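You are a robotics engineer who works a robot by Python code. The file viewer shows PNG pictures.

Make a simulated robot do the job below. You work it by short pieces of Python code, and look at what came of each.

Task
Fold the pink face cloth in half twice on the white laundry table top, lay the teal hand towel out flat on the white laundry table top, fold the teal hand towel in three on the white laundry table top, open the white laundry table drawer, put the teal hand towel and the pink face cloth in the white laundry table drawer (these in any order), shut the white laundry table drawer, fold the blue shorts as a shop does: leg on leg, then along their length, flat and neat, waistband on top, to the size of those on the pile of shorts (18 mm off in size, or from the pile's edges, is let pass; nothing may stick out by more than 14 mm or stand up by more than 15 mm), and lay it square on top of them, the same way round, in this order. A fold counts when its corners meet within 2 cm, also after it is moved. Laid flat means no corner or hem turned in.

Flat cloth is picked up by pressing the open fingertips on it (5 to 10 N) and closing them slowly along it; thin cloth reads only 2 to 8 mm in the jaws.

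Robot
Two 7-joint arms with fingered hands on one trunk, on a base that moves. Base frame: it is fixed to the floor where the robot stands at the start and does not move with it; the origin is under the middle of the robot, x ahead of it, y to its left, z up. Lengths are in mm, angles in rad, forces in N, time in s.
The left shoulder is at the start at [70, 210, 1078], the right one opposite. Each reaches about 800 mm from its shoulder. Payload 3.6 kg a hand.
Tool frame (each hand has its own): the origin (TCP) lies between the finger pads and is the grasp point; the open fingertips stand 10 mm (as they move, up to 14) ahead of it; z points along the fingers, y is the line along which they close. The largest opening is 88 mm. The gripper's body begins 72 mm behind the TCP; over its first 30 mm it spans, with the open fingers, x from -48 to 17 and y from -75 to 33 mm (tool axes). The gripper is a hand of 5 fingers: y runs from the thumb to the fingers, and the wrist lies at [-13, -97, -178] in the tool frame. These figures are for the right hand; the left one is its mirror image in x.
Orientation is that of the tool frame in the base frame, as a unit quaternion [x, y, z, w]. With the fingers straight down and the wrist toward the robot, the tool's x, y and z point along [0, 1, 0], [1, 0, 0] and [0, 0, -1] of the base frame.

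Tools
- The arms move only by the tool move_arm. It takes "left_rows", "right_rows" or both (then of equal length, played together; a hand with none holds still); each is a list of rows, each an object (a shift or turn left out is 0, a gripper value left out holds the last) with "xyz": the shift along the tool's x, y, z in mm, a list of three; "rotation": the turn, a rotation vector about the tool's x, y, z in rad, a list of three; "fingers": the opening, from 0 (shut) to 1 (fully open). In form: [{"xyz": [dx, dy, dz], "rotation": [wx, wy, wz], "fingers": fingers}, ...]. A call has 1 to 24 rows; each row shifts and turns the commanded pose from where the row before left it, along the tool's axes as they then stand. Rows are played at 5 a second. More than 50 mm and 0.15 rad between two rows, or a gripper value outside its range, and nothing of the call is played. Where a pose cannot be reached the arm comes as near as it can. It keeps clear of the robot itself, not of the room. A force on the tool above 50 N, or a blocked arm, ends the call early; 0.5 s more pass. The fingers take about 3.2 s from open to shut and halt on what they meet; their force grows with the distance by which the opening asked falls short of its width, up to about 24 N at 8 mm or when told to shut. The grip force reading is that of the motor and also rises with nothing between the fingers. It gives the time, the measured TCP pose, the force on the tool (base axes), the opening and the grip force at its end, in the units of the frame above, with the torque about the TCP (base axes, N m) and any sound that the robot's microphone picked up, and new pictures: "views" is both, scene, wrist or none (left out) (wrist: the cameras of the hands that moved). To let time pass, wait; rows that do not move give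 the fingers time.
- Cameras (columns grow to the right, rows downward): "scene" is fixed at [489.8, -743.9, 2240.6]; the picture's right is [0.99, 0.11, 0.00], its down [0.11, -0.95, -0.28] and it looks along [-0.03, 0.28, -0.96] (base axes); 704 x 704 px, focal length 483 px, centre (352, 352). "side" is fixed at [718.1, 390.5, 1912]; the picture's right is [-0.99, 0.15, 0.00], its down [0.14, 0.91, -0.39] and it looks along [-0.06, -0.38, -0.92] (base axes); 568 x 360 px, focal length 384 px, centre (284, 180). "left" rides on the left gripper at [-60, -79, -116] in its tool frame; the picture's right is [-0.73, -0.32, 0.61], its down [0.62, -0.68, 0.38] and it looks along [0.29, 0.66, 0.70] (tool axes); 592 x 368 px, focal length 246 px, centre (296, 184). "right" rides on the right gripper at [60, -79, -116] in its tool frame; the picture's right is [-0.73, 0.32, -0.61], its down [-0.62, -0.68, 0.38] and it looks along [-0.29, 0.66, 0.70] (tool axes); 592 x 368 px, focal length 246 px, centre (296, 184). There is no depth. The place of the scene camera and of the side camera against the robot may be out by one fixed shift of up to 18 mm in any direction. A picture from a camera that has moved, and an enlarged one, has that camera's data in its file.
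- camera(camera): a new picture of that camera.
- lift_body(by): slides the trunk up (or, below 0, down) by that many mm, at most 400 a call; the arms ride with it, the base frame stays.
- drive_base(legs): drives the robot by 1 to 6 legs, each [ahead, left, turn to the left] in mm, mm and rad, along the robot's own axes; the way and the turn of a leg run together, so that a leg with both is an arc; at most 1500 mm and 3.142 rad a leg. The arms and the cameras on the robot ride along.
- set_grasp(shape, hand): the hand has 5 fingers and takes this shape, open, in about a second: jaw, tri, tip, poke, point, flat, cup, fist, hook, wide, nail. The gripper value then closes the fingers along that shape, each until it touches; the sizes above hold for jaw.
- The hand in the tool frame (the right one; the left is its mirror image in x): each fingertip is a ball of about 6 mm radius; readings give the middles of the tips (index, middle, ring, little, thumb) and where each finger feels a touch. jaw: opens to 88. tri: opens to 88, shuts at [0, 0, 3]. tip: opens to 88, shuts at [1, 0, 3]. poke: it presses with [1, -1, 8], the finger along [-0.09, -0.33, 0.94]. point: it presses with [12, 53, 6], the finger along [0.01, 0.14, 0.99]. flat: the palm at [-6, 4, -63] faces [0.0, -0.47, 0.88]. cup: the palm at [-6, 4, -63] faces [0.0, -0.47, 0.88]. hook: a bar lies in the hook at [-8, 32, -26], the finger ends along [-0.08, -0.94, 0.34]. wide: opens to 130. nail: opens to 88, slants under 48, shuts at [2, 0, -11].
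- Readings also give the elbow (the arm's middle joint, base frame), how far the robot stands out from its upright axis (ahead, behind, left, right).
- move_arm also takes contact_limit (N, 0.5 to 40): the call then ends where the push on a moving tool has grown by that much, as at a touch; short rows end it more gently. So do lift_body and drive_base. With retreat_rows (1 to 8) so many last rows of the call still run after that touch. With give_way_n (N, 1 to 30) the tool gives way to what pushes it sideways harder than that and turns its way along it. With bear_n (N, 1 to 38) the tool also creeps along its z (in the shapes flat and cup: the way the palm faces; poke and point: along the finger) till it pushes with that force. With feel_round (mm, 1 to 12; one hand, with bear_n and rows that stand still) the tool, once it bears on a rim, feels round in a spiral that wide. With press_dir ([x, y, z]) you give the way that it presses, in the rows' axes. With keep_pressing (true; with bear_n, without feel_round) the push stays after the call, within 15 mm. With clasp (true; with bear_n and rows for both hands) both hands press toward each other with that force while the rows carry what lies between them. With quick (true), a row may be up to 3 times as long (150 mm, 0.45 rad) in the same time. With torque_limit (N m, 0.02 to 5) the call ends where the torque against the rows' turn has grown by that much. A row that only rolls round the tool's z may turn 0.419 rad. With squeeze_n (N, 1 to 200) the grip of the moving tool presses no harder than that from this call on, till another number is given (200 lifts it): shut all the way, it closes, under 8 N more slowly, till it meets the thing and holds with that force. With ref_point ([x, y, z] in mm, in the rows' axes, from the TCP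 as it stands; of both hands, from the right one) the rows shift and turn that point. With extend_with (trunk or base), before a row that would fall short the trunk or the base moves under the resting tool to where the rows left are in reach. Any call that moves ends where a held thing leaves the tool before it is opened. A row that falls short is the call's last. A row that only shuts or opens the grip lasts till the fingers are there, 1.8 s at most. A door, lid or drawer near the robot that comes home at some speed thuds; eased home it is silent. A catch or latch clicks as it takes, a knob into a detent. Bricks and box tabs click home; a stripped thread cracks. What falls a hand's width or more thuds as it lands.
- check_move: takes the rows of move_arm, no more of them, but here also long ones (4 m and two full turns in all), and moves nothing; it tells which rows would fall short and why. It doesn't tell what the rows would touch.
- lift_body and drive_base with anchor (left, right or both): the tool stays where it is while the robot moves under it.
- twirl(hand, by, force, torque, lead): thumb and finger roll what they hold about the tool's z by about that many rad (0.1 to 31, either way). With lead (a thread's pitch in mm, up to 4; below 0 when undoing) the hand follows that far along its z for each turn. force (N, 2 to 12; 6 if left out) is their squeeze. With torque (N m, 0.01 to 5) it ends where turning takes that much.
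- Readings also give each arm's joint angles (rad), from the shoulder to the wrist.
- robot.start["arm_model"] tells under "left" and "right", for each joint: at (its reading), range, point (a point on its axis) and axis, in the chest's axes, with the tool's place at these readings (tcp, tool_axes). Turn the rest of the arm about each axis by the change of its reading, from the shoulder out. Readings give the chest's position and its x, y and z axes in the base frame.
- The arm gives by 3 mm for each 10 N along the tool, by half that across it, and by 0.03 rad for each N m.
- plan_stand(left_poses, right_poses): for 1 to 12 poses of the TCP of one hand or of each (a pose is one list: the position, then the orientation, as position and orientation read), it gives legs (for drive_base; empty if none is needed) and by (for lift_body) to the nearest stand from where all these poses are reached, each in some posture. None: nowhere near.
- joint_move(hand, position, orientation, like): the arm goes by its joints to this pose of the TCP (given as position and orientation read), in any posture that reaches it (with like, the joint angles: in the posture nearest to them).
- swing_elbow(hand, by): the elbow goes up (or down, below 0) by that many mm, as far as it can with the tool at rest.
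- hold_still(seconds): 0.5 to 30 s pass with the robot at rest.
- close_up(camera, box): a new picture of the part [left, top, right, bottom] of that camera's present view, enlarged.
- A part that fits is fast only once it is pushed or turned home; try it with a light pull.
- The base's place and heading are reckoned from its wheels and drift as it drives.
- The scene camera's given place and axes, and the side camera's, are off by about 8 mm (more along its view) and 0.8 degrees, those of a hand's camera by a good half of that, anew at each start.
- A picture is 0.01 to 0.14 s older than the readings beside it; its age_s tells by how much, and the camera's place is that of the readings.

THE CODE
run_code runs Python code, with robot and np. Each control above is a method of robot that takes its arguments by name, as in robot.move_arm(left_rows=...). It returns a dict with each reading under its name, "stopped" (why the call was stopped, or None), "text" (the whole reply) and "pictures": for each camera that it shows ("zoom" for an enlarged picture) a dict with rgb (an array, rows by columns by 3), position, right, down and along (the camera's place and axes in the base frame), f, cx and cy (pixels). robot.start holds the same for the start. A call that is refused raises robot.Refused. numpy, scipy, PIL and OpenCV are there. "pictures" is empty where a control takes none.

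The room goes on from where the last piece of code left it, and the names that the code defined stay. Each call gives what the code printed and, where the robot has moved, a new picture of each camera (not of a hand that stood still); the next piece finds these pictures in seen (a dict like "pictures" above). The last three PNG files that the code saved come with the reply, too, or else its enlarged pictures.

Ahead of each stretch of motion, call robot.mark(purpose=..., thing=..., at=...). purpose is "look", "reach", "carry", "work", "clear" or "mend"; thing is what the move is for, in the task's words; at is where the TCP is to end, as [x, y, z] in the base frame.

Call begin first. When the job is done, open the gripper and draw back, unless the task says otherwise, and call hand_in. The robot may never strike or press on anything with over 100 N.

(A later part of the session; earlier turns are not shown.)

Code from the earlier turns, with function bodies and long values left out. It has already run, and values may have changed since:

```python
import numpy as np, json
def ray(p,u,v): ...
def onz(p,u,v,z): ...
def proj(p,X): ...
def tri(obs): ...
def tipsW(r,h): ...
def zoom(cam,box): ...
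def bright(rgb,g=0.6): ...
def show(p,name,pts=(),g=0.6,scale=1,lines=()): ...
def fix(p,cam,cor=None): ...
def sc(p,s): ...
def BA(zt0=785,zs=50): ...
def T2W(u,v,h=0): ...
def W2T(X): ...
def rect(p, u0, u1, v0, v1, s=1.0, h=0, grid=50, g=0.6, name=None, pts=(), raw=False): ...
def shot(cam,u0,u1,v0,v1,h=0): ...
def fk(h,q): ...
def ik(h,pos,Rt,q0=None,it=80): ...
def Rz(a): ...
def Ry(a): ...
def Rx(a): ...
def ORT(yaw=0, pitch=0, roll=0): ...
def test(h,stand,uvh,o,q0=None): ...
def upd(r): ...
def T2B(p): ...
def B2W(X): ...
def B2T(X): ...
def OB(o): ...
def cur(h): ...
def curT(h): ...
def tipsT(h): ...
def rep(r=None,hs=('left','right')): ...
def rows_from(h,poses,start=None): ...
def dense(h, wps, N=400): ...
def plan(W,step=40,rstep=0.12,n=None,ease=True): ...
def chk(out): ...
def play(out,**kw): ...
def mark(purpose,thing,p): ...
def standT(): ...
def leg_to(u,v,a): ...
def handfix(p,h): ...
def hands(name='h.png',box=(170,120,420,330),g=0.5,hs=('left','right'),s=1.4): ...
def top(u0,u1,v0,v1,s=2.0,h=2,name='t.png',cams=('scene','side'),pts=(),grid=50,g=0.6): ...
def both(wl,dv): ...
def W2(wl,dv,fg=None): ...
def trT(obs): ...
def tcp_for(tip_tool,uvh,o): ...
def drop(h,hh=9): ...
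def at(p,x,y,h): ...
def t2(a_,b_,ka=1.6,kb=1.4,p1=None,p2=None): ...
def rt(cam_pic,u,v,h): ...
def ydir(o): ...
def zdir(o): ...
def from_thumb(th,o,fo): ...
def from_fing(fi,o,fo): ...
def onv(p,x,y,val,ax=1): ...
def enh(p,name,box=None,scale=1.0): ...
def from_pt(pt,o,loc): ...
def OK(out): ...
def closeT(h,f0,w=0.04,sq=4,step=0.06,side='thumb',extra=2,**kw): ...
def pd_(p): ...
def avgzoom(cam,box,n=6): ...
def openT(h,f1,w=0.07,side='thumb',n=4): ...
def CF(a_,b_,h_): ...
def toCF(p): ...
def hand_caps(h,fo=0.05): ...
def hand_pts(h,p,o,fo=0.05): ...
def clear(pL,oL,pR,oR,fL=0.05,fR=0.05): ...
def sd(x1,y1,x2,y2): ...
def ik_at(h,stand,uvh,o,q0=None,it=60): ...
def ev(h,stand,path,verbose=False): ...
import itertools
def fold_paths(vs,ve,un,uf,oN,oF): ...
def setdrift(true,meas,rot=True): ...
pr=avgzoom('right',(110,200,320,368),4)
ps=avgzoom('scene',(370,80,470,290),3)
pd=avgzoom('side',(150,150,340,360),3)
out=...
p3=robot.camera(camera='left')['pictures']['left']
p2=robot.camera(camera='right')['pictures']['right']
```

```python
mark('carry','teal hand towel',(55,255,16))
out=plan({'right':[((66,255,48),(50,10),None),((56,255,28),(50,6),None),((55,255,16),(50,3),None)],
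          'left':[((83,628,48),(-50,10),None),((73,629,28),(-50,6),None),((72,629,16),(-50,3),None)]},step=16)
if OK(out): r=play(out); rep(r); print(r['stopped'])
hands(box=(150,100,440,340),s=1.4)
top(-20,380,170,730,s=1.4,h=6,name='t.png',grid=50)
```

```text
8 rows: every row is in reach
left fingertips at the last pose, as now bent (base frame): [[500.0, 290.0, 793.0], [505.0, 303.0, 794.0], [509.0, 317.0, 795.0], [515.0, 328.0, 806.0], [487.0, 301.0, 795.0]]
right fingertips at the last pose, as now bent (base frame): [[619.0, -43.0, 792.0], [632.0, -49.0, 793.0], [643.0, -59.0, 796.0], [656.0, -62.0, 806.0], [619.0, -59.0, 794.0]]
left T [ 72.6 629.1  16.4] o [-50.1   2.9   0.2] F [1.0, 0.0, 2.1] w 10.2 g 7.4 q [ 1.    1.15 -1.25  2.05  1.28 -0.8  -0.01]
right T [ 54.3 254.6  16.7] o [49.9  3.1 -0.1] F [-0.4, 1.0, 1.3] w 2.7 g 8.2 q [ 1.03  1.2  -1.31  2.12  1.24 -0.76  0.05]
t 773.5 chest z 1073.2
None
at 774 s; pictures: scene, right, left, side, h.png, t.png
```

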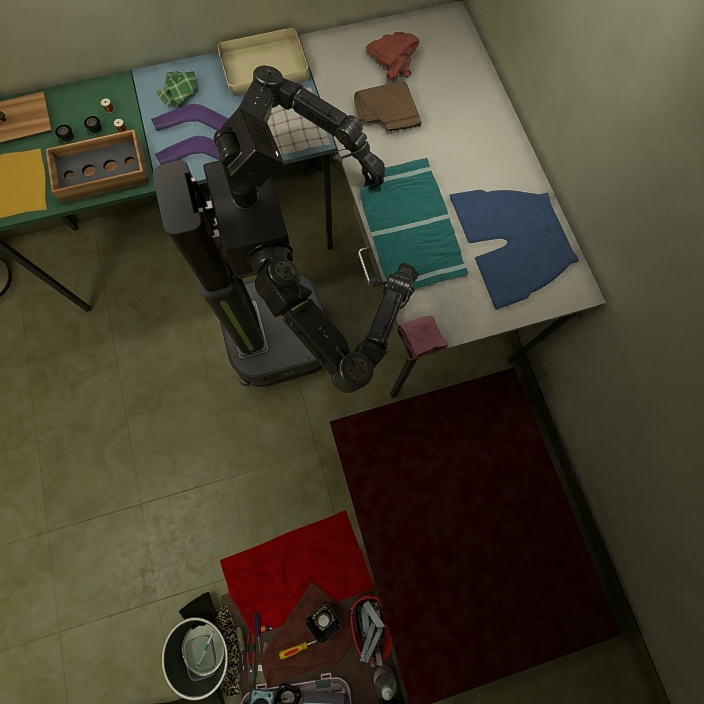

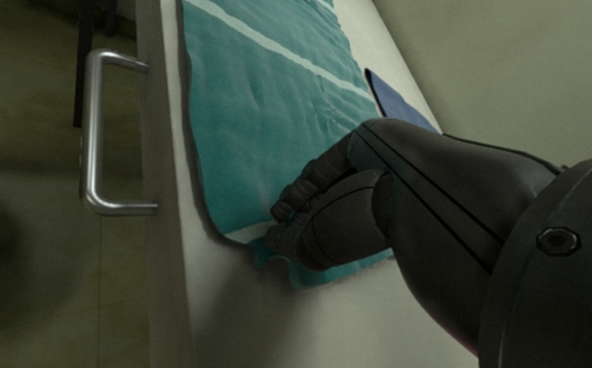

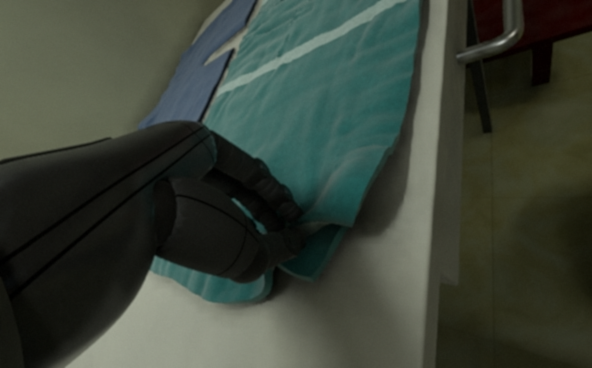

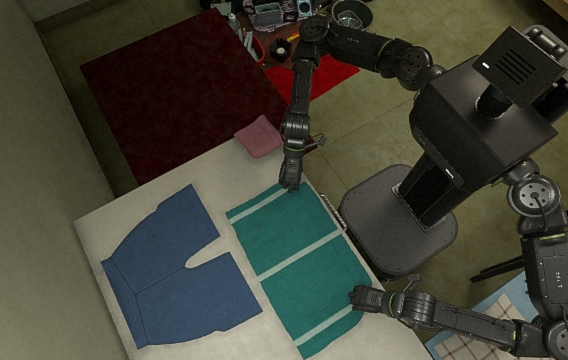

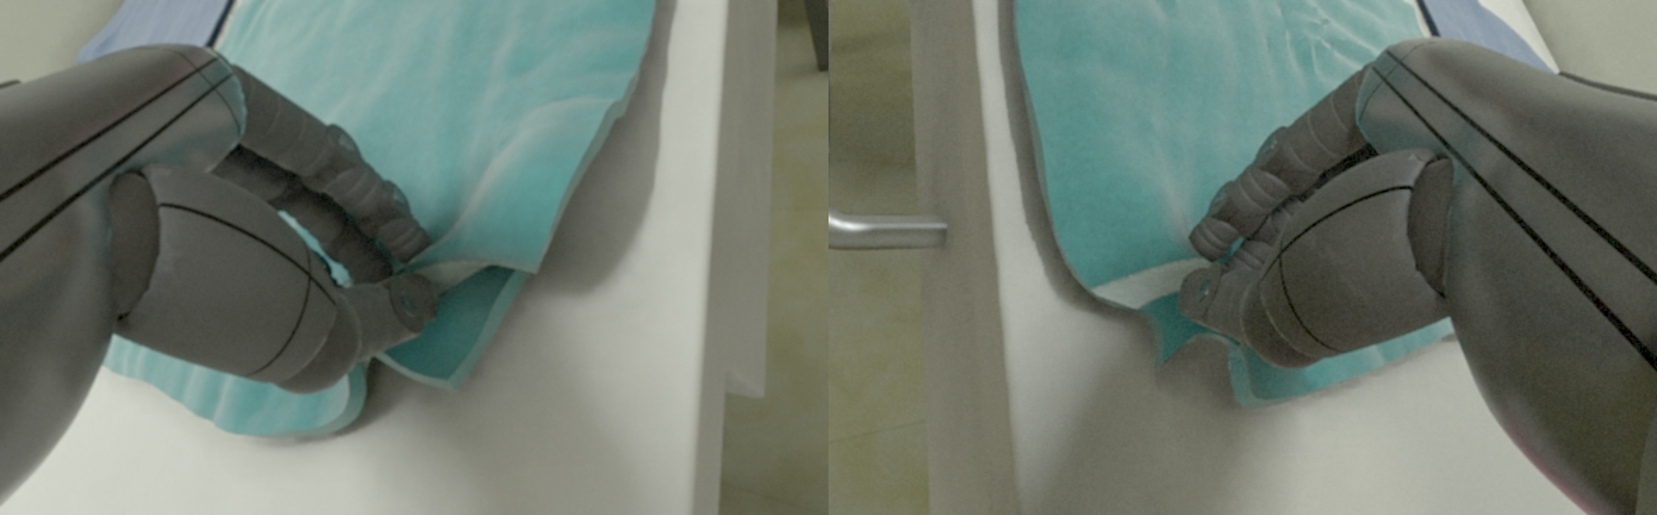

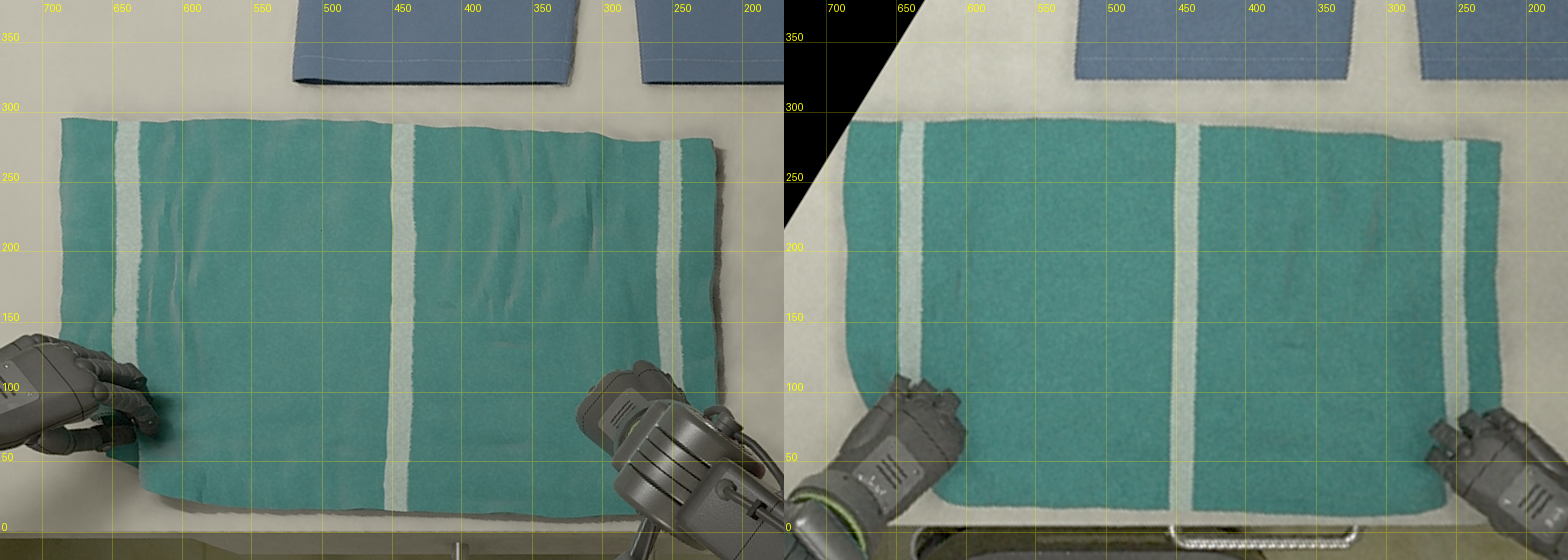

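```python
mark('clear','teal hand towel',(48,247,60))
rowsR=[];rowsL=[];fR=0.06;fL=0.11
for k_ in range(1,8):
    f1=0.06+(0.32-0.06)*k_/7; f2=0.11+(0.56-0.11)*k_/7
    rowsR.append({'xyz':[0,-44*(f1-fR),-0.15],'fingers':f1}); rowsL.append({'xyz':[0,-44*(f2-fL),-0.15],'fingers':f2}); fR,fL=f1,f2
rowsR+=[{},{'xyz':[0,0,-8]},{'xyz':[0,0,-16]},{'xyz':[0,0,-16]}]; rowsL+=[{},{'xyz':[0,0,-8]},{'xyz':[0,0,-16]},{'xyz':[0,0,-16]}]
r=robot.move_arm(left_rows=rowsL,right_rows=rowsR); upd(r); rep(r); print(r['stopped'])
hands(box=(150,100,440,340),s=1.4)
top(-20,380,170,730,s=1.4,h=6,name='t.png',grid=50)
```

```text
left T [ 58.1 645.4  55.5] o [-50.1   2.9   0.3] F [1.0, 1.2, 0.2] w 48.3 g 0.1 q [ 1.05  1.25 -1.19  2.13  1.38 -0.86 -0.03]
right T [ 45.6 244.7  55.9] o [50.   3.2 -0.2] F [0.5, -0.3, -0.6] w 27.0 g 0.0 q [ 1.08  1.27 -1.25  2.18  1.35 -0.83  0.03]
t 776.2 chest z 1073.2
None
at 776 s; pictures: scene, right, left, side, h.png, t.png
```

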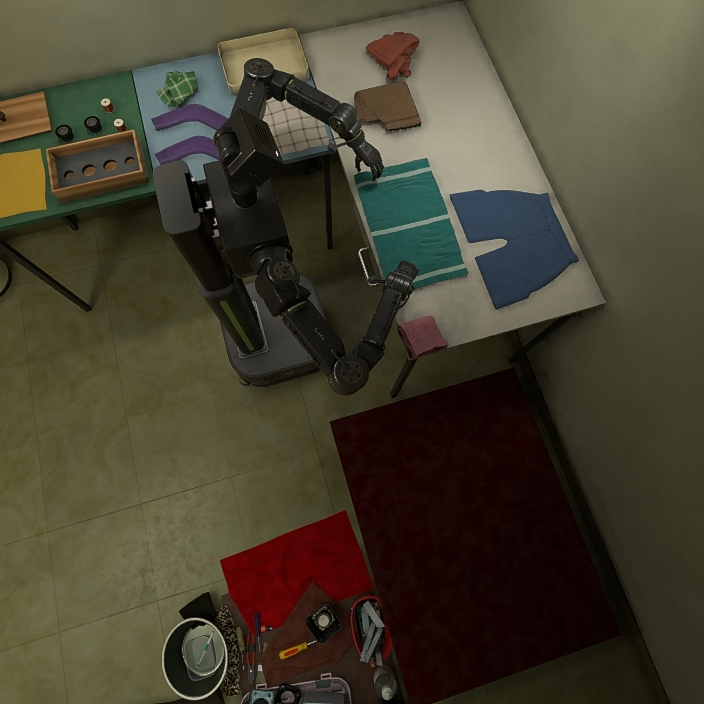

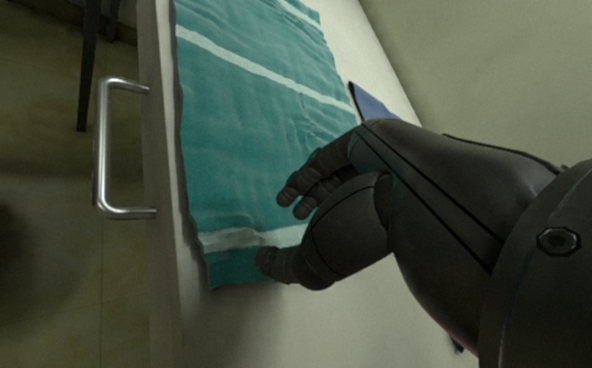

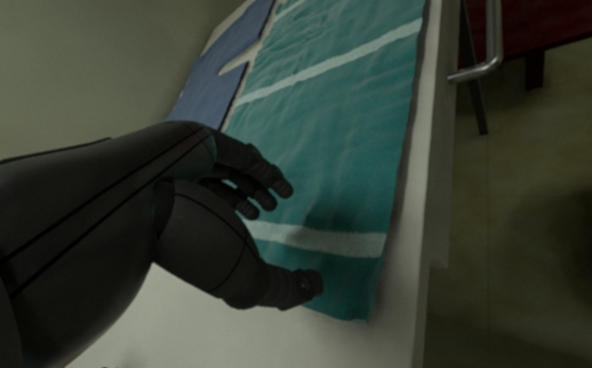

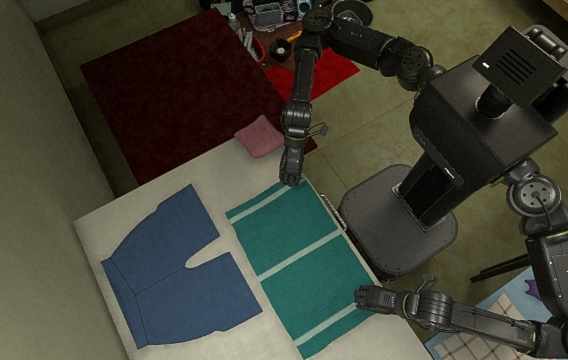

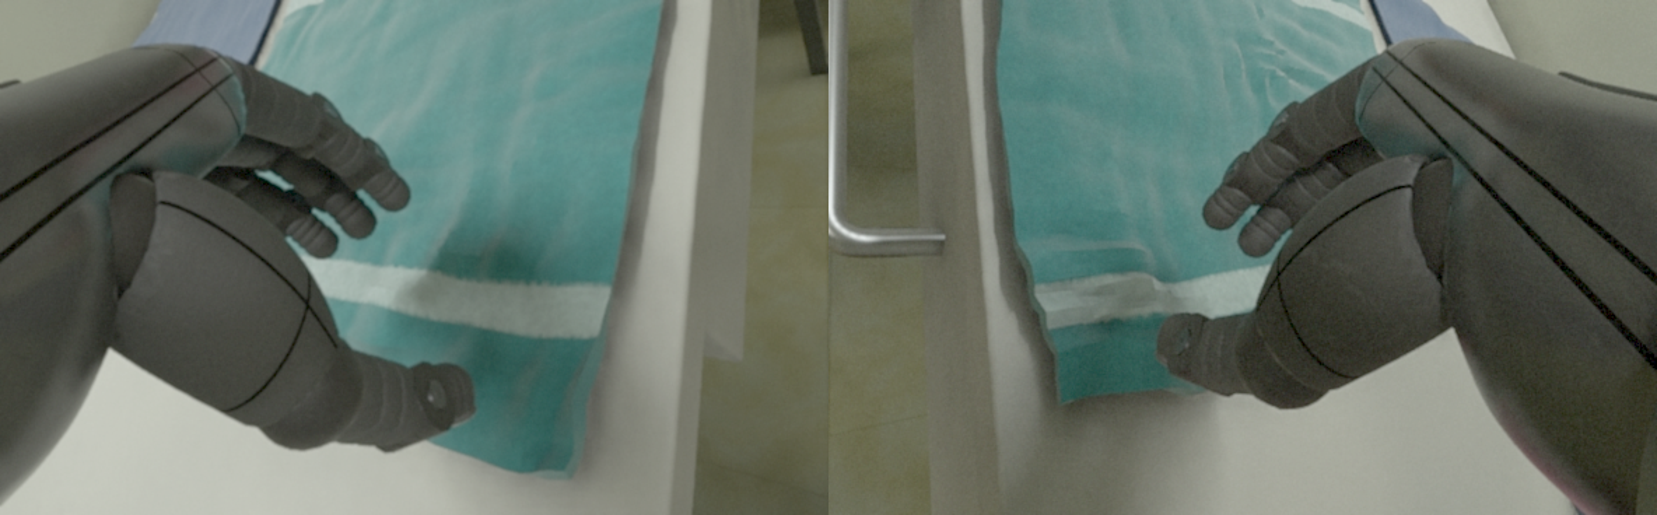

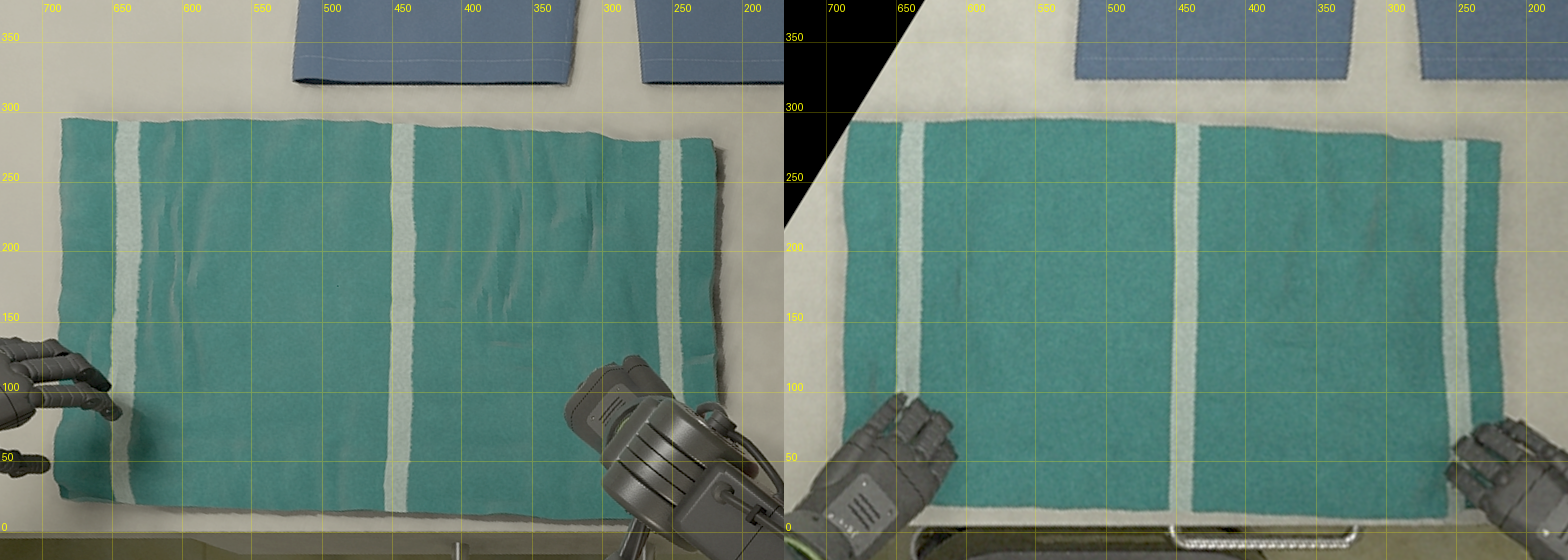

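```python
pl=avgzoom('left',(315,260,405,345),5); pr=avgzoom('right',(180,225,280,305),5)
from PIL import Image
def tile(ps_,name,g=0.5,cols=2,H=430):
    ims=[]
    for p_ in ps_:
        a_=(np.clip(p_['rgb']/np.percentile(p_['rgb'],99.5),0,1)**g*255).astype(np.uint8); im=Image.fromarray(a_); im=im.resize((int(im.width*H/im.height),H)); ims.append(im)
    rows_=[ims[i:i+cols] for i in range(0,len(ims),cols)]
    Wd=max(sum(i.width for i in r_) for r_ in rows_); o_=Image.new('RGB',(Wd,H*len(rows_)))
    for j,r_ in enumerate(rows_):
        x=0
        for i in r_: o_.paste(i,(x,j*H)); x+=i.width
    o_.save(name)
s1=avgzoom('scene',(400,145,445,190),5); s2=avgzoom('scene',(440,250,485,295),5); s3=avgzoom('side',(210,195,255,235),5); s4=avgzoom('scene',(340,160,385,205),5)
tile([pl,pr,s1,s2,s3,s4],'a.png',cols=3)
print(at(pl,0,0,5))
```

```text
[ 97.  657.6   5. ]
at 776 s; pictures: a.png
```

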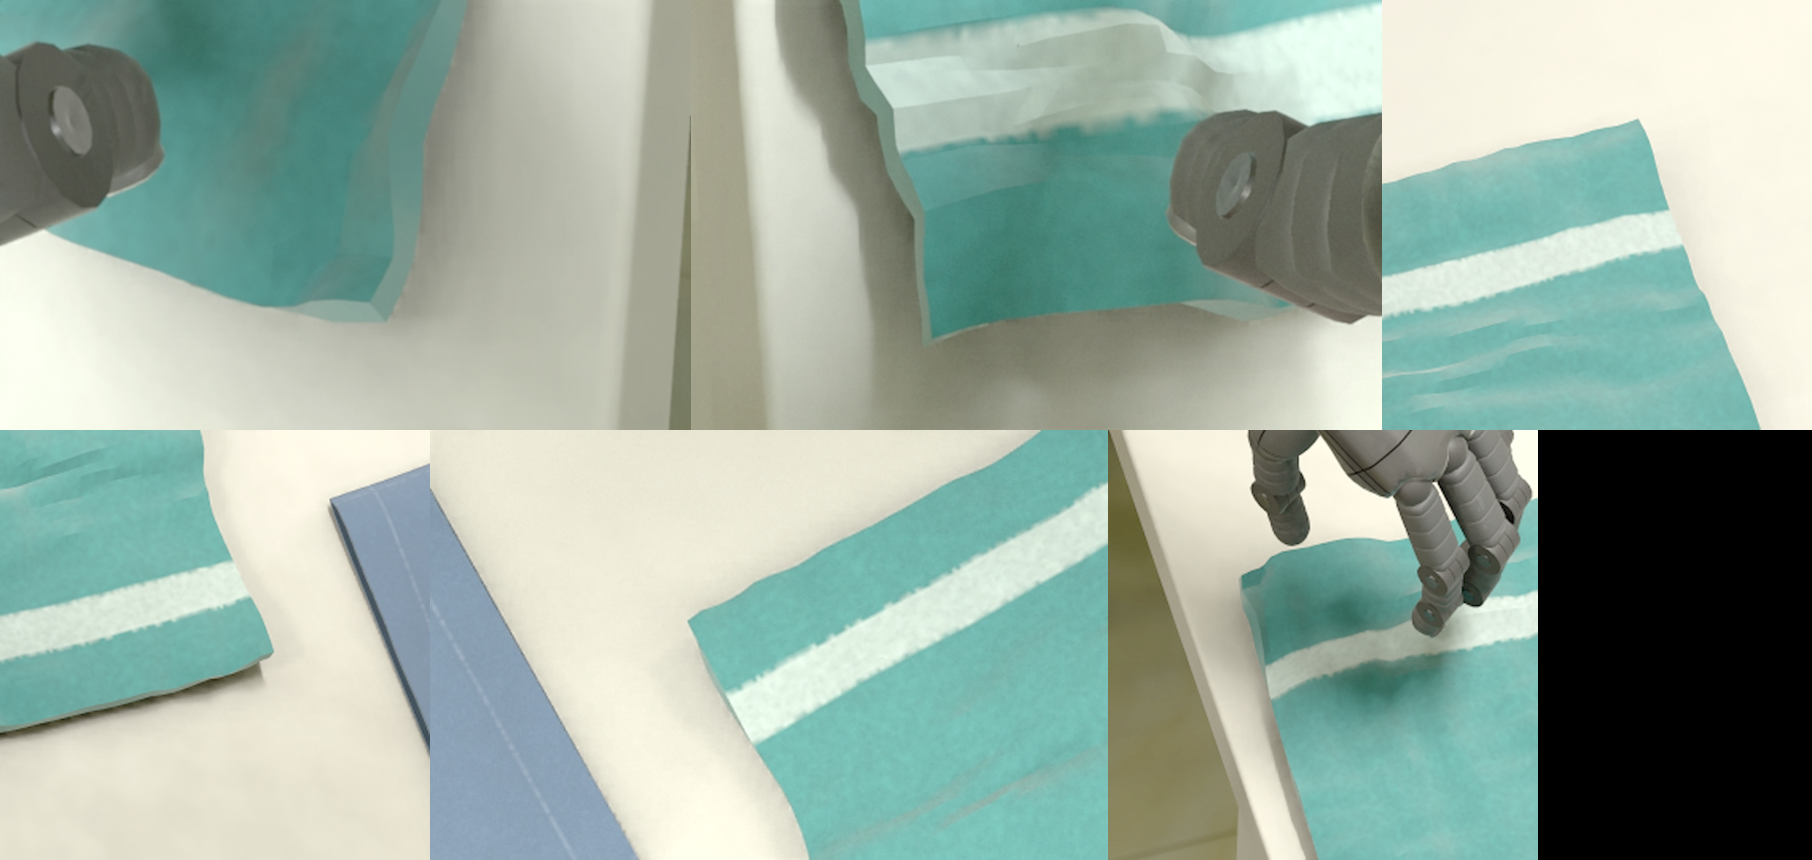

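```python
print(standT())
def wrist(p,o,h):
    loc=np.array([-13,-97,-178.]); 
    if h=='left': loc[0]*=-1
    return np.array(p)+ORT(*o)@loc
for stand in [(-398,443,0,1073),(-370,400,0.3,1073),(-350,380,0.5,1073)]:
    print(stand)
    for oR in [(90,2,0),(90,2,-15),(90,2,15),(75,2,0)]:
        print('  R',oR,wrist((255,532,12),oR,'right').round(),round(ev('right',stand,[((255,532,12),oR)]),2))
    for oL in [(90,2,0),(70,2,0),(50,2,0),(30,2,0),(10,2,0)]:
        print('  L',oL,round(ev('left',stand,[((55,532,12),(0,2,0)),((55,532,12),oL)]),2), clear((55,532,12),oL,(255,532,12),(90,2,0),0.65,0.65))
```

```text
[-399.569  440.41     0.001]
(-398, 443, 0, 1073)
  R (90, 2, 0) [268. 429. 187.] -0.78
  R (90, 2, -15) [221. 429. 184.] -0.0
  R (90, 2, 15) [314. 429. 177.] -1.74
  R (75, 2, 0) [241. 429. 187.] -0.36
  L (90, 2, 0) 0.05 (38.0, 13, 13)
  L (70, 2, 0) 0.08 (74.4, 13, 13)
  L (50, 2, 0) 0.07 (110.0, 13, 13)
  L (30, 2, 0) 0.05 (120.4, 1, 13)
  L (10, 2, 0) 0.06 (114.8, 1, 13)
(-370, 400, 0.3, 1073)
  R (90, 2, 0) [268. 429. 187.] 0.36
  R (90, 2, -15) [221. 429. 184.] 0.53
  R (90, 2, 15) [314. 429. 177.] -0.37
  R (75, 2, 0) [241. 429. 187.] 0.48
  L (90, 2, 0) 0.02 (38.0, 13, 13)
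  L (70, 2, 0) 0.07 (74.4, 13, 13)
  L (50, 2, 0) 0.08 (110.0, 13, 13)
  L (30, 2, 0) 0.09 (120.4, 1, 13)
  L (10, 2, 0) 0.14 (114.8, 1, 13)
(-350, 380, 0.5, 1073)
  R (90, 2, 0) [268. 429. 187.] 0.45
  R (90, 2, -15) [221. 429. 184.] 0.56
  R (90, 2, 15) [314. 429. 177.] 0.26
  R (75, 2, 0) [241. 429. 187.] 0.52
  L (90, 2, 0) 0.0 (38.0, 13, 13)
  L (70, 2, 0) 0.05 (74.4, 13, 13)
  L (50, 2, 0) 0.08 (110.0, 13, 13)
  L (30, 2, 0) 0.12 (120.4, 1, 13)
  L (10, 2, 0) 0.19 (114.8, 1, 13)
at 776 s; pictures: none, as the robot has not moved
```

```python
print(curT('left'),curT('right'))
for stand in [(-398,443,0,1073),(-370,400,0.3,1073),(-400,380,0.45,1130),(-420,420,0.35,1130)]:
    print(stand)
    ev('left',stand,[((55,532,12),(-30,2,0)),((55,532,12),(0,2,0)),((55,532,12),(30,2,0)),((55,532,12),(60,2,0)),((55,532,12),(80,2,0))],True)
    ev('right',stand,[((255,532,12),(90,2,0)),((255,532,12),(85,2,-8))],True)
```

```text
(array([ 58.086, 645.409,  55.5  ]), array([-50.094,   2.851,   0.276])) (array([ 45.594, 244.738,  55.9  ]), array([49.979,  3.163, -0.216]))
(-398, 443, 0, 1073)
l [ 55 532  12] (-30, 2, 0) err 0 0.00 mg 0.32 body 274 [ 1.2   0.87 -1.54  2.19  0.69 -1.06  0.96] el [273. 426. -77.]
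l [ 55 532  12] (0, 2, 0) err 0 0.00 mg 0.09 body 266 [ 1.6   0.65 -2.    2.21  0.63 -1.32  1.81] el [328. 374.  -2.]
l [ 55 532  12] (30, 2, 0) err 0 0.00 mg 0.05 body 233 [ 1.9   0.28 -2.3   2.1   1.02 -1.36  2.47] el [358. 273.  81.]
l [ 55 532  12] (60, 2, 0) err 0 0.00 mg 0.08 body 208 [ 1.99  0.04 -2.39  1.89  1.5  -1.34  2.78] el [356. 203. 107.]
l [ 55 532  12] (80, 2, 0) err 0 0.00 mg 0.07 body 199 [ 2.   -0.05 -2.44  1.73  1.8  -1.34  2.88] el [354. 176. 108.]
r [255 532  12] (90, 2, 0) err 37 0.01 mg 0.13 body 189 [ 1.34 -0.25 -1.11  0.16  1.7  -1.2  -1.35] el [ 353. -110.  -54.]
r [255 532  12] (85, 2, -8) err 9 0.00 mg 0.05 body 185 [ 1.35 -0.3  -1.07  0.08  1.62 -1.05 -1.37] el [349. -96. -47.]
(-370, 400, 0.3, 1073)
l [ 55 532  12] (-30, 2, 0) err 0 0.00 mg 0.43 body 258 [ 1.24  0.64 -1.57  2.06  0.8  -0.99  0.75] el [317. 369. -84.]
l [ 55 532  12] (0, 2, 0) err 0 0.00 mg 0.19 body 252 [ 1.55  0.46 -1.92  2.11  0.64 -1.23  1.62] el [354. 321. -16.]
l [ 55 532  12] (30, 2, 0) err 0 0.00 mg 0.09 body 221 [ 1.85  0.12 -2.2   2.02  0.96 -1.32  2.31] el [368. 223.  69.]
l [ 55 532  12] (60, 2, 0) err 0 0.00 mg 0.08 body 194 [ 1.96 -0.12 -2.29  1.82  1.43 -1.34  2.65] el [354. 150.  97.]
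l [ 55 532  12] (80, 2, 0) err 0 0.00 mg 0.05 body 184 [ 1.97 -0.23 -2.34  1.65  1.72 -1.37  2.77] el [346. 120.  97.]
r [255 532  12] (90, 2, 0) err 0 0.00 mg 0.36 body 236 [ 1.25  0.33 -1.26  0.91  1.72 -1.06 -0.88] el [ 354. -285.  -86.]
r [255 532  12] (85, 2, -8) err 0 0.00 mg 0.51 body 242 [ 1.22  0.43 -1.29  1.15  1.49 -0.91 -0.63] el [ 343. -312.  -92.]
(-400, 380, 0.45, 1130)
l [ 55 532  12] (-30, 2, 0) err 0 0.00 mg 0.53 body 230 [ 1.07  0.41 -1.49  1.72  0.84 -0.89  0.43] el [ 326.  304. -137.]
l [ 55 532  12] (0, 2, 0) err 0 0.00 mg 0.27 body 229 [ 1.2   0.32 -1.69  1.79  0.53 -1.14  1.26] el [ 347.  280. -110.]
l [ 55 532  12] (30, 2, 0) err 0 0.00 mg 0.10 body 219 [ 1.52  0.06 -2.06  1.71  0.76 -1.32  2.02] el [374. 203. -27.]
l [ 55 532  12] (60, 2, 0) err 0 0.00 mg 0.02 body 198 [ 1.66 -0.2  -2.22  1.5   1.2  -1.39  2.44] el [364. 127.  10.]
l [ 55 532  12] (80, 2, 0) err 1 0.00 mg 0.00 body 185 [ 1.69 -0.34 -2.32  1.3   1.53 -1.41  2.59] el [350.  87.  16.]
r [255 532  12] (90, 2, 0) err 0 0.00 mg 0.38 body 235 [ 1.12  0.38 -1.1   0.73  1.66 -1.04 -1.04] el [ 339. -300. -115.]
r [255 532  12] (85, 2, -8) err 0 0.00 mg 0.55 body 241 [ 1.07  0.49 -1.14  1.02  1.45 -0.86 -0.77] el [ 321. -333. -125.]
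(-420, 420, 0.35, 1130)
l [ 55 532  12] (-30, 2, 0) err 0 0.00 mg 0.50 body 230 [ 1.08  0.4  -1.49  1.72  0.77 -0.91  0.56] el [ 328.  303. -136.]
l [ 55 532  12] (0, 2, 0) err 0 0.00 mg 0.24 body 230 [ 1.25  0.3  -1.74  1.76  0.54 -1.18  1.38] el [352. 272. -98.]
l [ 55 532  12] (30, 2, 0) err 0 0.00 mg 0.08 body 216 [ 1.55  0.02 -2.09  1.66  0.82 -1.33  2.09] el [374. 191. -19.]
l [ 55 532  12] (60, 2, 0) err 0 0.00 mg 0.01 body 196 [ 1.66 -0.22 -2.23  1.43  1.27 -1.41  2.46] el [362. 120.   8.]
l [ 55 532  12] (80, 2, 0) err 2 0.01 mg 0.00 body 183 [ 1.69 -0.37 -2.35  1.21  1.62 -1.41  2.59] el [346.  79.  14.]
r [255 532  12] (90, 2, 0) err 3 0.00 mg 0.09 body 216 [ 1.25  0.08 -0.92  0.13  1.6  -1.15 -1.43] el [ 365. -211.  -78.]
r [255 532  12] (85, 2, -8) err 1167 3.09 mg 0.00 body 281 [ 2.97  1.09 -0.13  0.03  2.16 -1.41 -3.  ] el [  63. -482.  147.]
at 776 s; pictures: none, as the robot has not moved
```

```python
res=[]
for su,sv,sa,sz in itertools.product((-330,-370,-410),(300,350,400),(0.5,0.65,0.8),(1073,)):
    stand=(su,sv,sa,sz)
    sL=ev('left',stand,[((52,530,12),(10,2,0)),((52,530,12),(50,2,0)),((66,530,12),(50,2,0)),((66,520,150),(45,10,0))])
    sR=ev('right',stand,[((255,530,12),(70,2,0)),((255,530,12),(100,2,0)),((245,520,150),(95,10,0))])
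    res.append((round(float(min(sL,sR)),2),stand,round(float(sL),2),round(float(sR),2)))
for r_ in sorted(res,reverse=True)[:10]: print(r_)
print(clear((52,530,12),(50,2,0),(255,530,12),(100,2,0),0.65,0.65), clear((66,530,12),(50,2,0),(250,530,12),(100,2,0),0.1,0.1))
stand=(-430,460,0,1073)
print(ev('right',stand,[((60,370,310),(15,10,0)),((-25,370,270),(15,-5,0)),((120,370,130),(15,-5,0)),((5,370,25),(15,10,0))],True))
print(ev('left',stand,[((60,550,310),(-35,10,0)),((-25,550,270),(-35,-5,0)),((120,550,130),(-35,-5,0)),((5,550,25),(-35,10,0))],True))
```

```text
(0.11, (-330, 300, 0.8, 1073), 0.11, 0.43)
(0.11, (-370, 300, 0.8, 1073), 0.11, 0.38)
(0.11, (-370, 300, 0.65, 1073), 0.11, 0.36)
(0.11, (-410, 300, 0.65, 1073), 0.11, 0.21)
(0.1, (-330, 300, 0.65, 1073), 0.1, 0.42)
(0.1, (-370, 300, 0.5, 1073), 0.1, 0.27)
(0.1, (-410, 300, 0.8, 1073), 0.1, 0.32)
(0.09, (-330, 350, 0.65, 1073), 0.09, 0.41)
(0.09, (-370, 350, 0.65, 1073), 0.09, 0.35)
(0.09, (-370, 350, 0.5, 1073), 0.09, 0.32)
(129.7, 13, 13) (110.7, 13, 13)
r [ 60 370 310] (15, 10, 0) err 0 0.00 mg 0.23 body 255 [ 2.26  0.76 -1.77  2.06  1.42 -1.19  1.12] el [ 257. -403.  149.]
r [-25 370 270] (15, -5, 0) err 0 0.00 mg 0.16 body 240 [ 2.37  0.76 -1.85  2.21  1.69 -1.25  1.19] el [ 241. -402.  168.]
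r [120 370 130] (15, -5, 0) err 0 0.00 mg 0.31 body 264 [ 1.8   0.64 -1.8   1.8   1.26 -1.11  1.  ] el [ 324. -372.   54.]
r [  5 370  25] (15, 10, 0) err 0 0.00 mg 0.13 body 237 [ 1.29  0.85 -1.72  2.36  0.37 -1.28  1.46] el [ 282. -422.  -65.]
0.13104404174210948
l [ 60 550 310] (-35, 10, 0) err 0 0.00 mg 0.33 body 270 [ 2.06  0.87 -1.57  2.    1.56 -1.09  0.64] el [262. 424. 105.]
l [-25 550 270] (-35, -5, 0) err 0 0.00 mg 0.22 body 261 [ 2.23  0.85 -1.72  2.18  1.75 -1.19  0.76] el [247. 421. 135.]
l [120 550 130] (-35, -5, 0) err 0 0.00 mg 0.37 body 268 [ 1.69  0.7  -1.66  1.75  1.4  -1.04  0.51] el [320. 384.  29.]
l [  5 550  25] (-35, 10, 0) err 0 0.00 mg 0.20 body 264 [ 1.08  0.98 -1.46  2.31  0.55 -0.95  0.93] el [241. 448. -88.]
0.20373214300020903
at 776 s; pictures: none, as the robot has not moved
```

```python
def rel_to_now(stand,p,o):
    s0=standT(); d=Rz(s0[2]-stand[2])@np.array([p[0]-stand[0],p[1]-stand[1],0.])
    return (s0[0]+d[0],s0[1]+d[1],p[2]),(o[0]+np.degrees(s0[2]-stand[2]),)+tuple(o[1:])
SZ=(-360,330,0.7)
pL,oL=rel_to_now(SZ,(52,530,100),(45,2)); pR,oR=rel_to_now(SZ,(255,530,100),(105,2)); print(pL,oL,pR,oR)
out=plan({'left':[((55,590,95),(-40,3),0.65),(pL,oL,0.65)],'right':[((75,235,95),(53,3),0.45),(pR,oR,0.65)]},step=45,rstep=0.14)
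if OK(out):
    mark('reach','teal hand towel',(52,530,100))
    r=play(out); rep(r)
    if not r['stopped']:
        r=robot.drive_base(legs=[leg_to(*SZ)]); upd(r); print(r['stopped']); rep(r); print(standT())
```

```text
(np.float64(44.47190023195765), np.float64(328.2865391653142), 100) (np.float64(4.934935471302346), 2) (np.float64(199.83064344997666), np.float64(197.624146313669), 100) (np.float64(64.93493547130234), 2)
10 rows: every row is in reach
left fingertips at the last pose, as now bent (base frame): [[612.0, 21.0, 879.0], [606.0, 35.0, 879.0], [600.0, 46.0, 882.0], [596.0, 58.0, 892.0], [556.0, -3.0, 878.0]]
right fingertips at the last pose, as now bent (base frame): [[773.0, -29.0, 876.0], [787.0, -29.0, 876.0], [801.0, -30.0, 880.0], [815.0, -29.0, 890.0], [777.0, -70.0, 877.0]]
left T [ 44.3 327.5 101.1] o [ 4.8  1.9 -0.1] F [0.8, 1.3, 1.0] w 56.1 g 0.0 q [ 1.91 -0.07 -1.9   1.81  1.18 -1.42  2.04]
right T [200.6 196.8  99.2] o [64.6  1.9  0.2] F [-0.8, -0.7, 0.4] w 56.1 g 0.1 q [ 1.3   0.86 -1.18  1.3   1.83 -1.2  -0.8 ]
t 778.9 chest z 1073.1
None
left T [ 51.2 533.  100.9] o [45.6  1.9  0. ] F [0.2, 0.6, 0.6] w 56.1 g 0.0 q [ 1.91 -0.07 -1.9   1.81  1.18 -1.42  2.04]
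right T [254.6 535.6  99.2] o [105.9   2.    0.3] F [-0.2, -0.1, -0.1] w 56.1 g 0.1 q [ 1.3   0.86 -1.18  1.3   1.83 -1.21 -0.81]
t 781.1 chest z 1073.0
[-358.284  331.777    0.71 ]
at 781 s; pictures: scene, right, left, side
```

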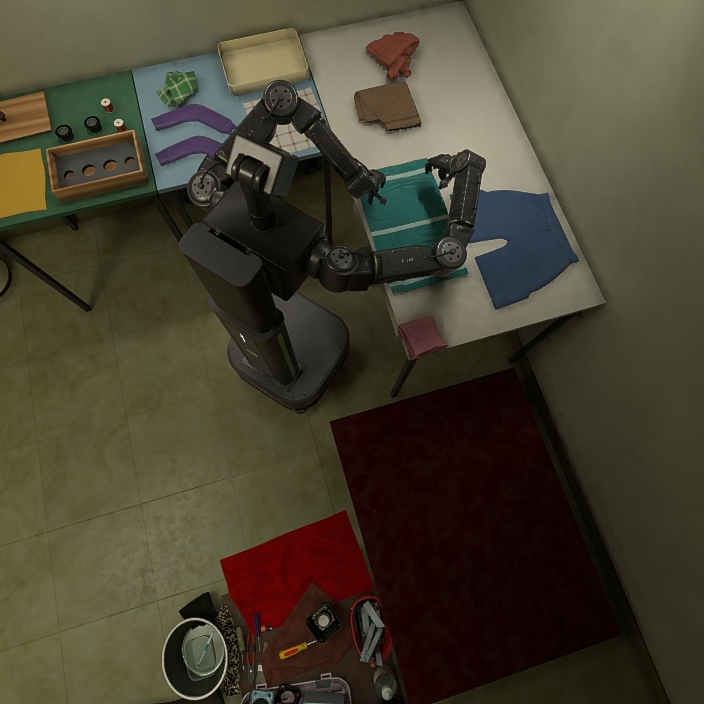

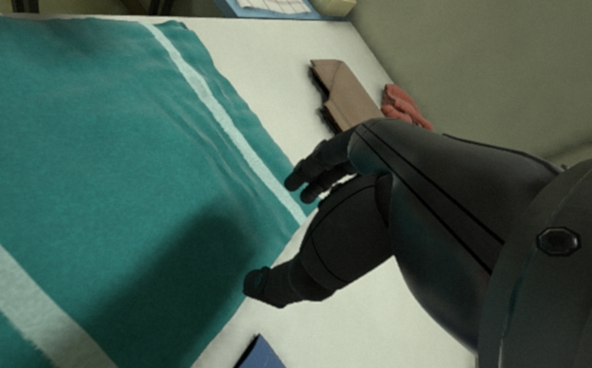

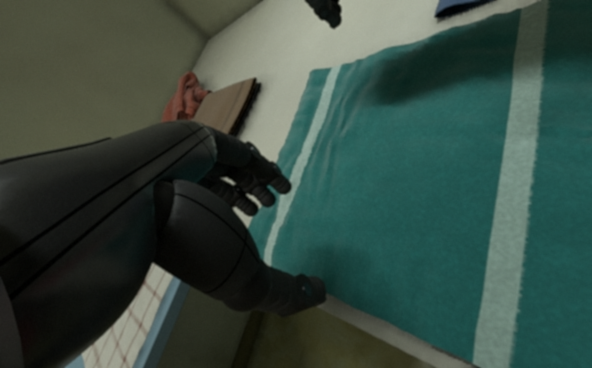

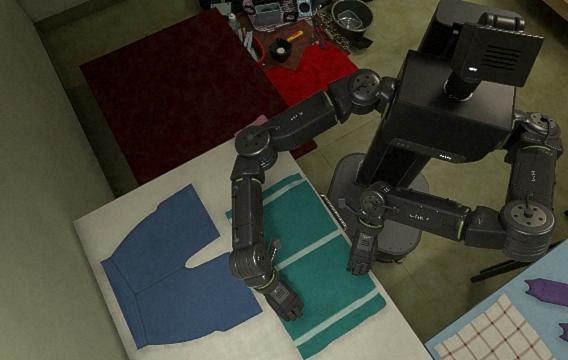

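```python
pr=avgzoom('right',(0,0,330,368),3); pl=avgzoom('left',(280,0,592,368),3)
pts=[T2B(p) for p in [(323,522,7),(295,686,6),(24,688,6),(15,440,6),(15,455,6),(291,434,6),(292,450,6),(294,631,6),(294,646,6),(20,637,6),(21,651,6)]]
show(pr,'a.png',g=0.5,scale=2.4,pts=pts); show(pl,'b.png',g=0.5,scale=2.4,pts=pts)
top(-20,380,170,730,s=1.4,h=6,name='t.png',grid=50)
```

```text
at 781 s; pictures: a.png, b.png, t.png
```

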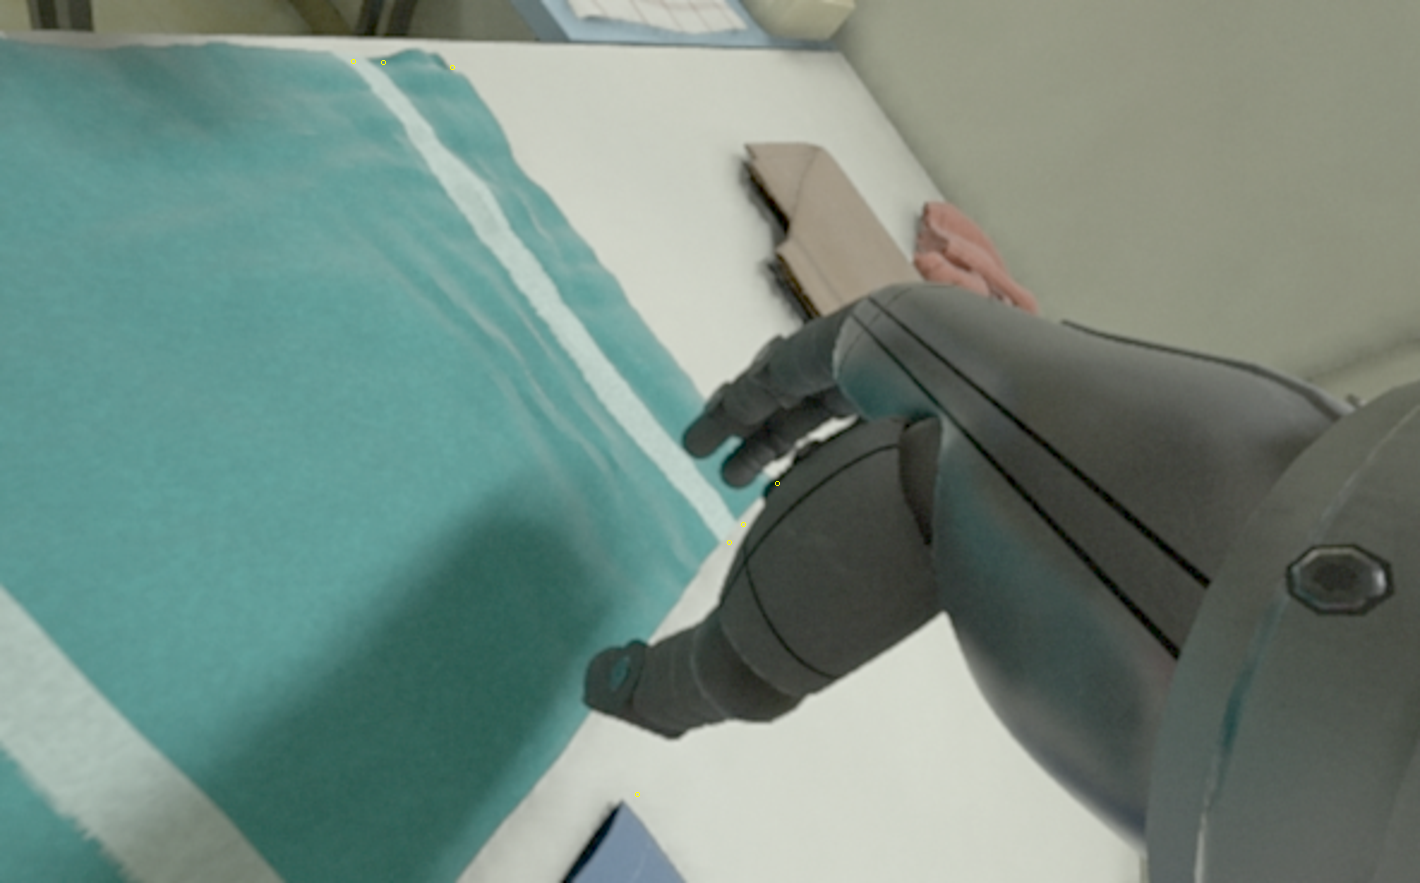

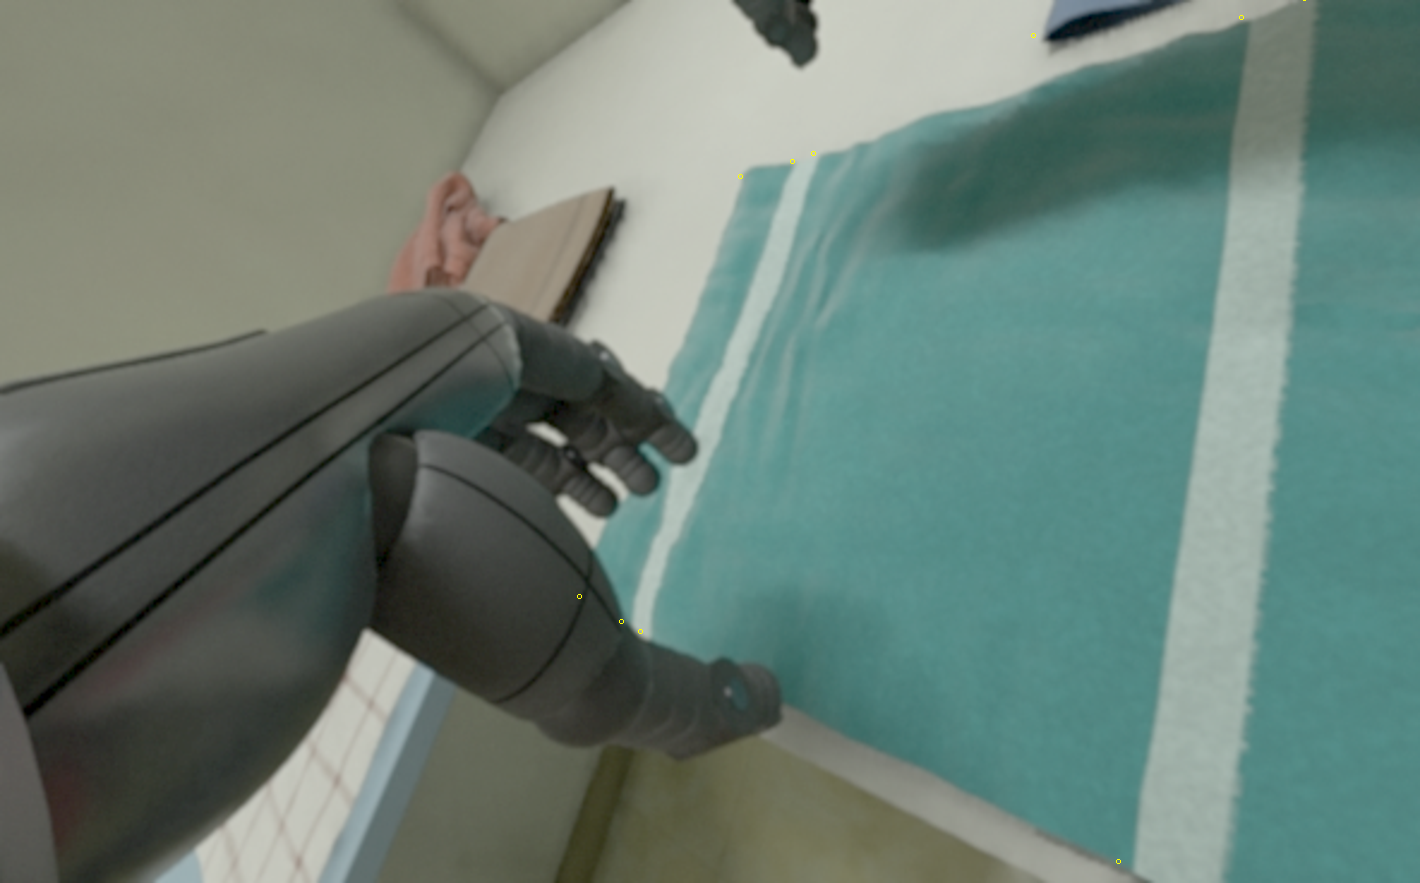

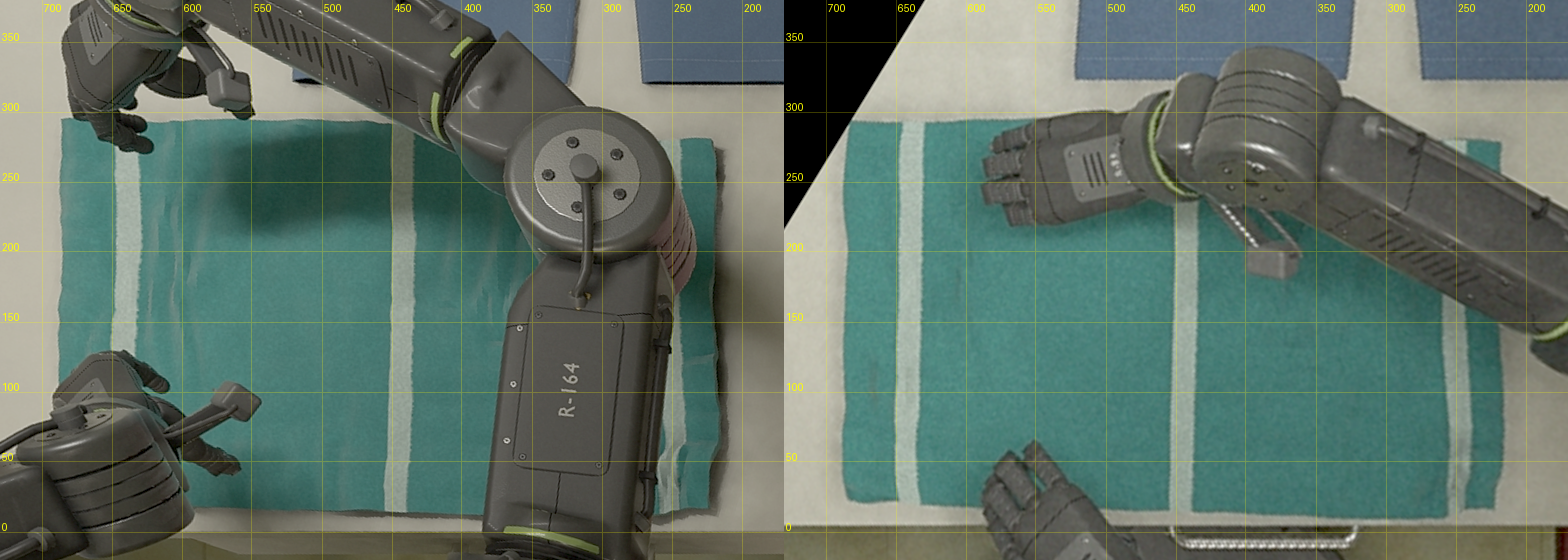

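```python
k2=2.4
m=[at(pr,623/k2,802/k2,7),at(pl,1045/k2,40/k2,7),at(pl,1134/k2,873/k2,6),at(pl,1250/k2,22/k2,6),at(pr,722/k2,542/k2,6),at(pl,817/k2,156/k2,6)]
t_=[(323,522),(323,522),(15,455),(292,450),(294,631),(294,631)]
for a_,b_ in zip(m,t_): print(np.round(a_[:2]-np.array(b_),1))
setdrift(t_,m,rot=False); print(curT('left'),curT('right'))
```

```text
[-1.4 -2.4]
[-4.3 -2.7]
[ 0.9 -0.3]
[-1.9  0.4]
[-1.5 -0.8]
[-0.7  0. ]
drift {'t': array([-0.443,  1.875,  0.   ]), 'a': 0.0}
(array([ 52.653, 534.   , 100.9  ]), array([45.562,  1.866,  0.007])) (array([256.098, 536.588,  99.2  ]), array([105.917,   2.035,   0.258]))
at 781 s; pictures: none, as the robot has not moved
```

```python
mark('reach','teal hand towel',(55,531,14))
out=plan({'left':[((55,531,50),(45,1.5),0.65),((55,531,15),(45,1),0.65)],'right':[((254,529,50),(102,1.5),0.65),((254,529,15),(102,1),0.65)]},step=25)
if OK(out):
    r=play(out); rep(r)
    r=robot.move_arm(left_rows=[{}]*5,right_rows=[{}]*5,bear_n=6); upd(r); rep(r); print(tipsT('left'),tipsT('right'))
hands(box=(150,100,440,340),s=1.4)
```

```text
6 rows: every row is in reach
left fingertips at the last pose, as now bent (base frame): [[530.0, 231.0, 793.0], [516.0, 236.0, 793.0], [505.0, 242.0, 796.0], [493.0, 249.0, 807.0], [500.0, 169.0, 793.0]]
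right fingertips at the last pose, as now bent (base frame): [[673.0, 301.0, 792.0], [685.0, 309.0, 792.0], [697.0, 317.0, 796.0], [705.0, 325.0, 807.0], [717.0, 247.0, 793.0]]
left T [ 54.6 530.8  15.3] o [45.   1.2 -0. ] F [0.4, -0.3, 0.9] w 56.1 g 0.1 q [ 1.68 -0.1  -1.98  1.74  0.97 -1.42  2.08]
right T [253.3 529.1  15.7] o [101.8   1.1  -0.2] F [0.2, -0.5, -0.3] w 56.4 g 0.1 q [ 1.16  0.88 -1.22  1.32  1.77 -1.03 -0.8 ]
t 783.6 chest z 1071.2
left T [ 54.6 531.2  12.9] o [45.   1.1 -0. ] F [-0.4, 1.1, 5.0] w 56.4 g 0.0 q [ 1.67 -0.1  -1.98  1.73  0.97 -1.41  2.07]
right T [252.4 530.1  12.4] o [101.9   1.   -0.2] F [0.0, -0.4, 5.6] w 56.1 g 0.1 q [ 1.15  0.87 -1.22  1.31  1.76 -1.02 -0.81]
t 785.2 chest z 1071.3
[[ 81.965 551.885  10.828]
 [ 71.157 561.866  10.31 ]
 [ 62.774 571.869  13.526]
 [ 55.002 582.912  23.964]
 [ 29.976 506.863  10.161]] [[240.658 562.522  10.59 ]
 [254.201 565.19   10.035]
 [269.104 569.102  13.102]
 [279.183 572.969  24.371]
 [259.869 494.831   9.958]]
at 785 s; pictures: scene, right, left, side, h.png
```

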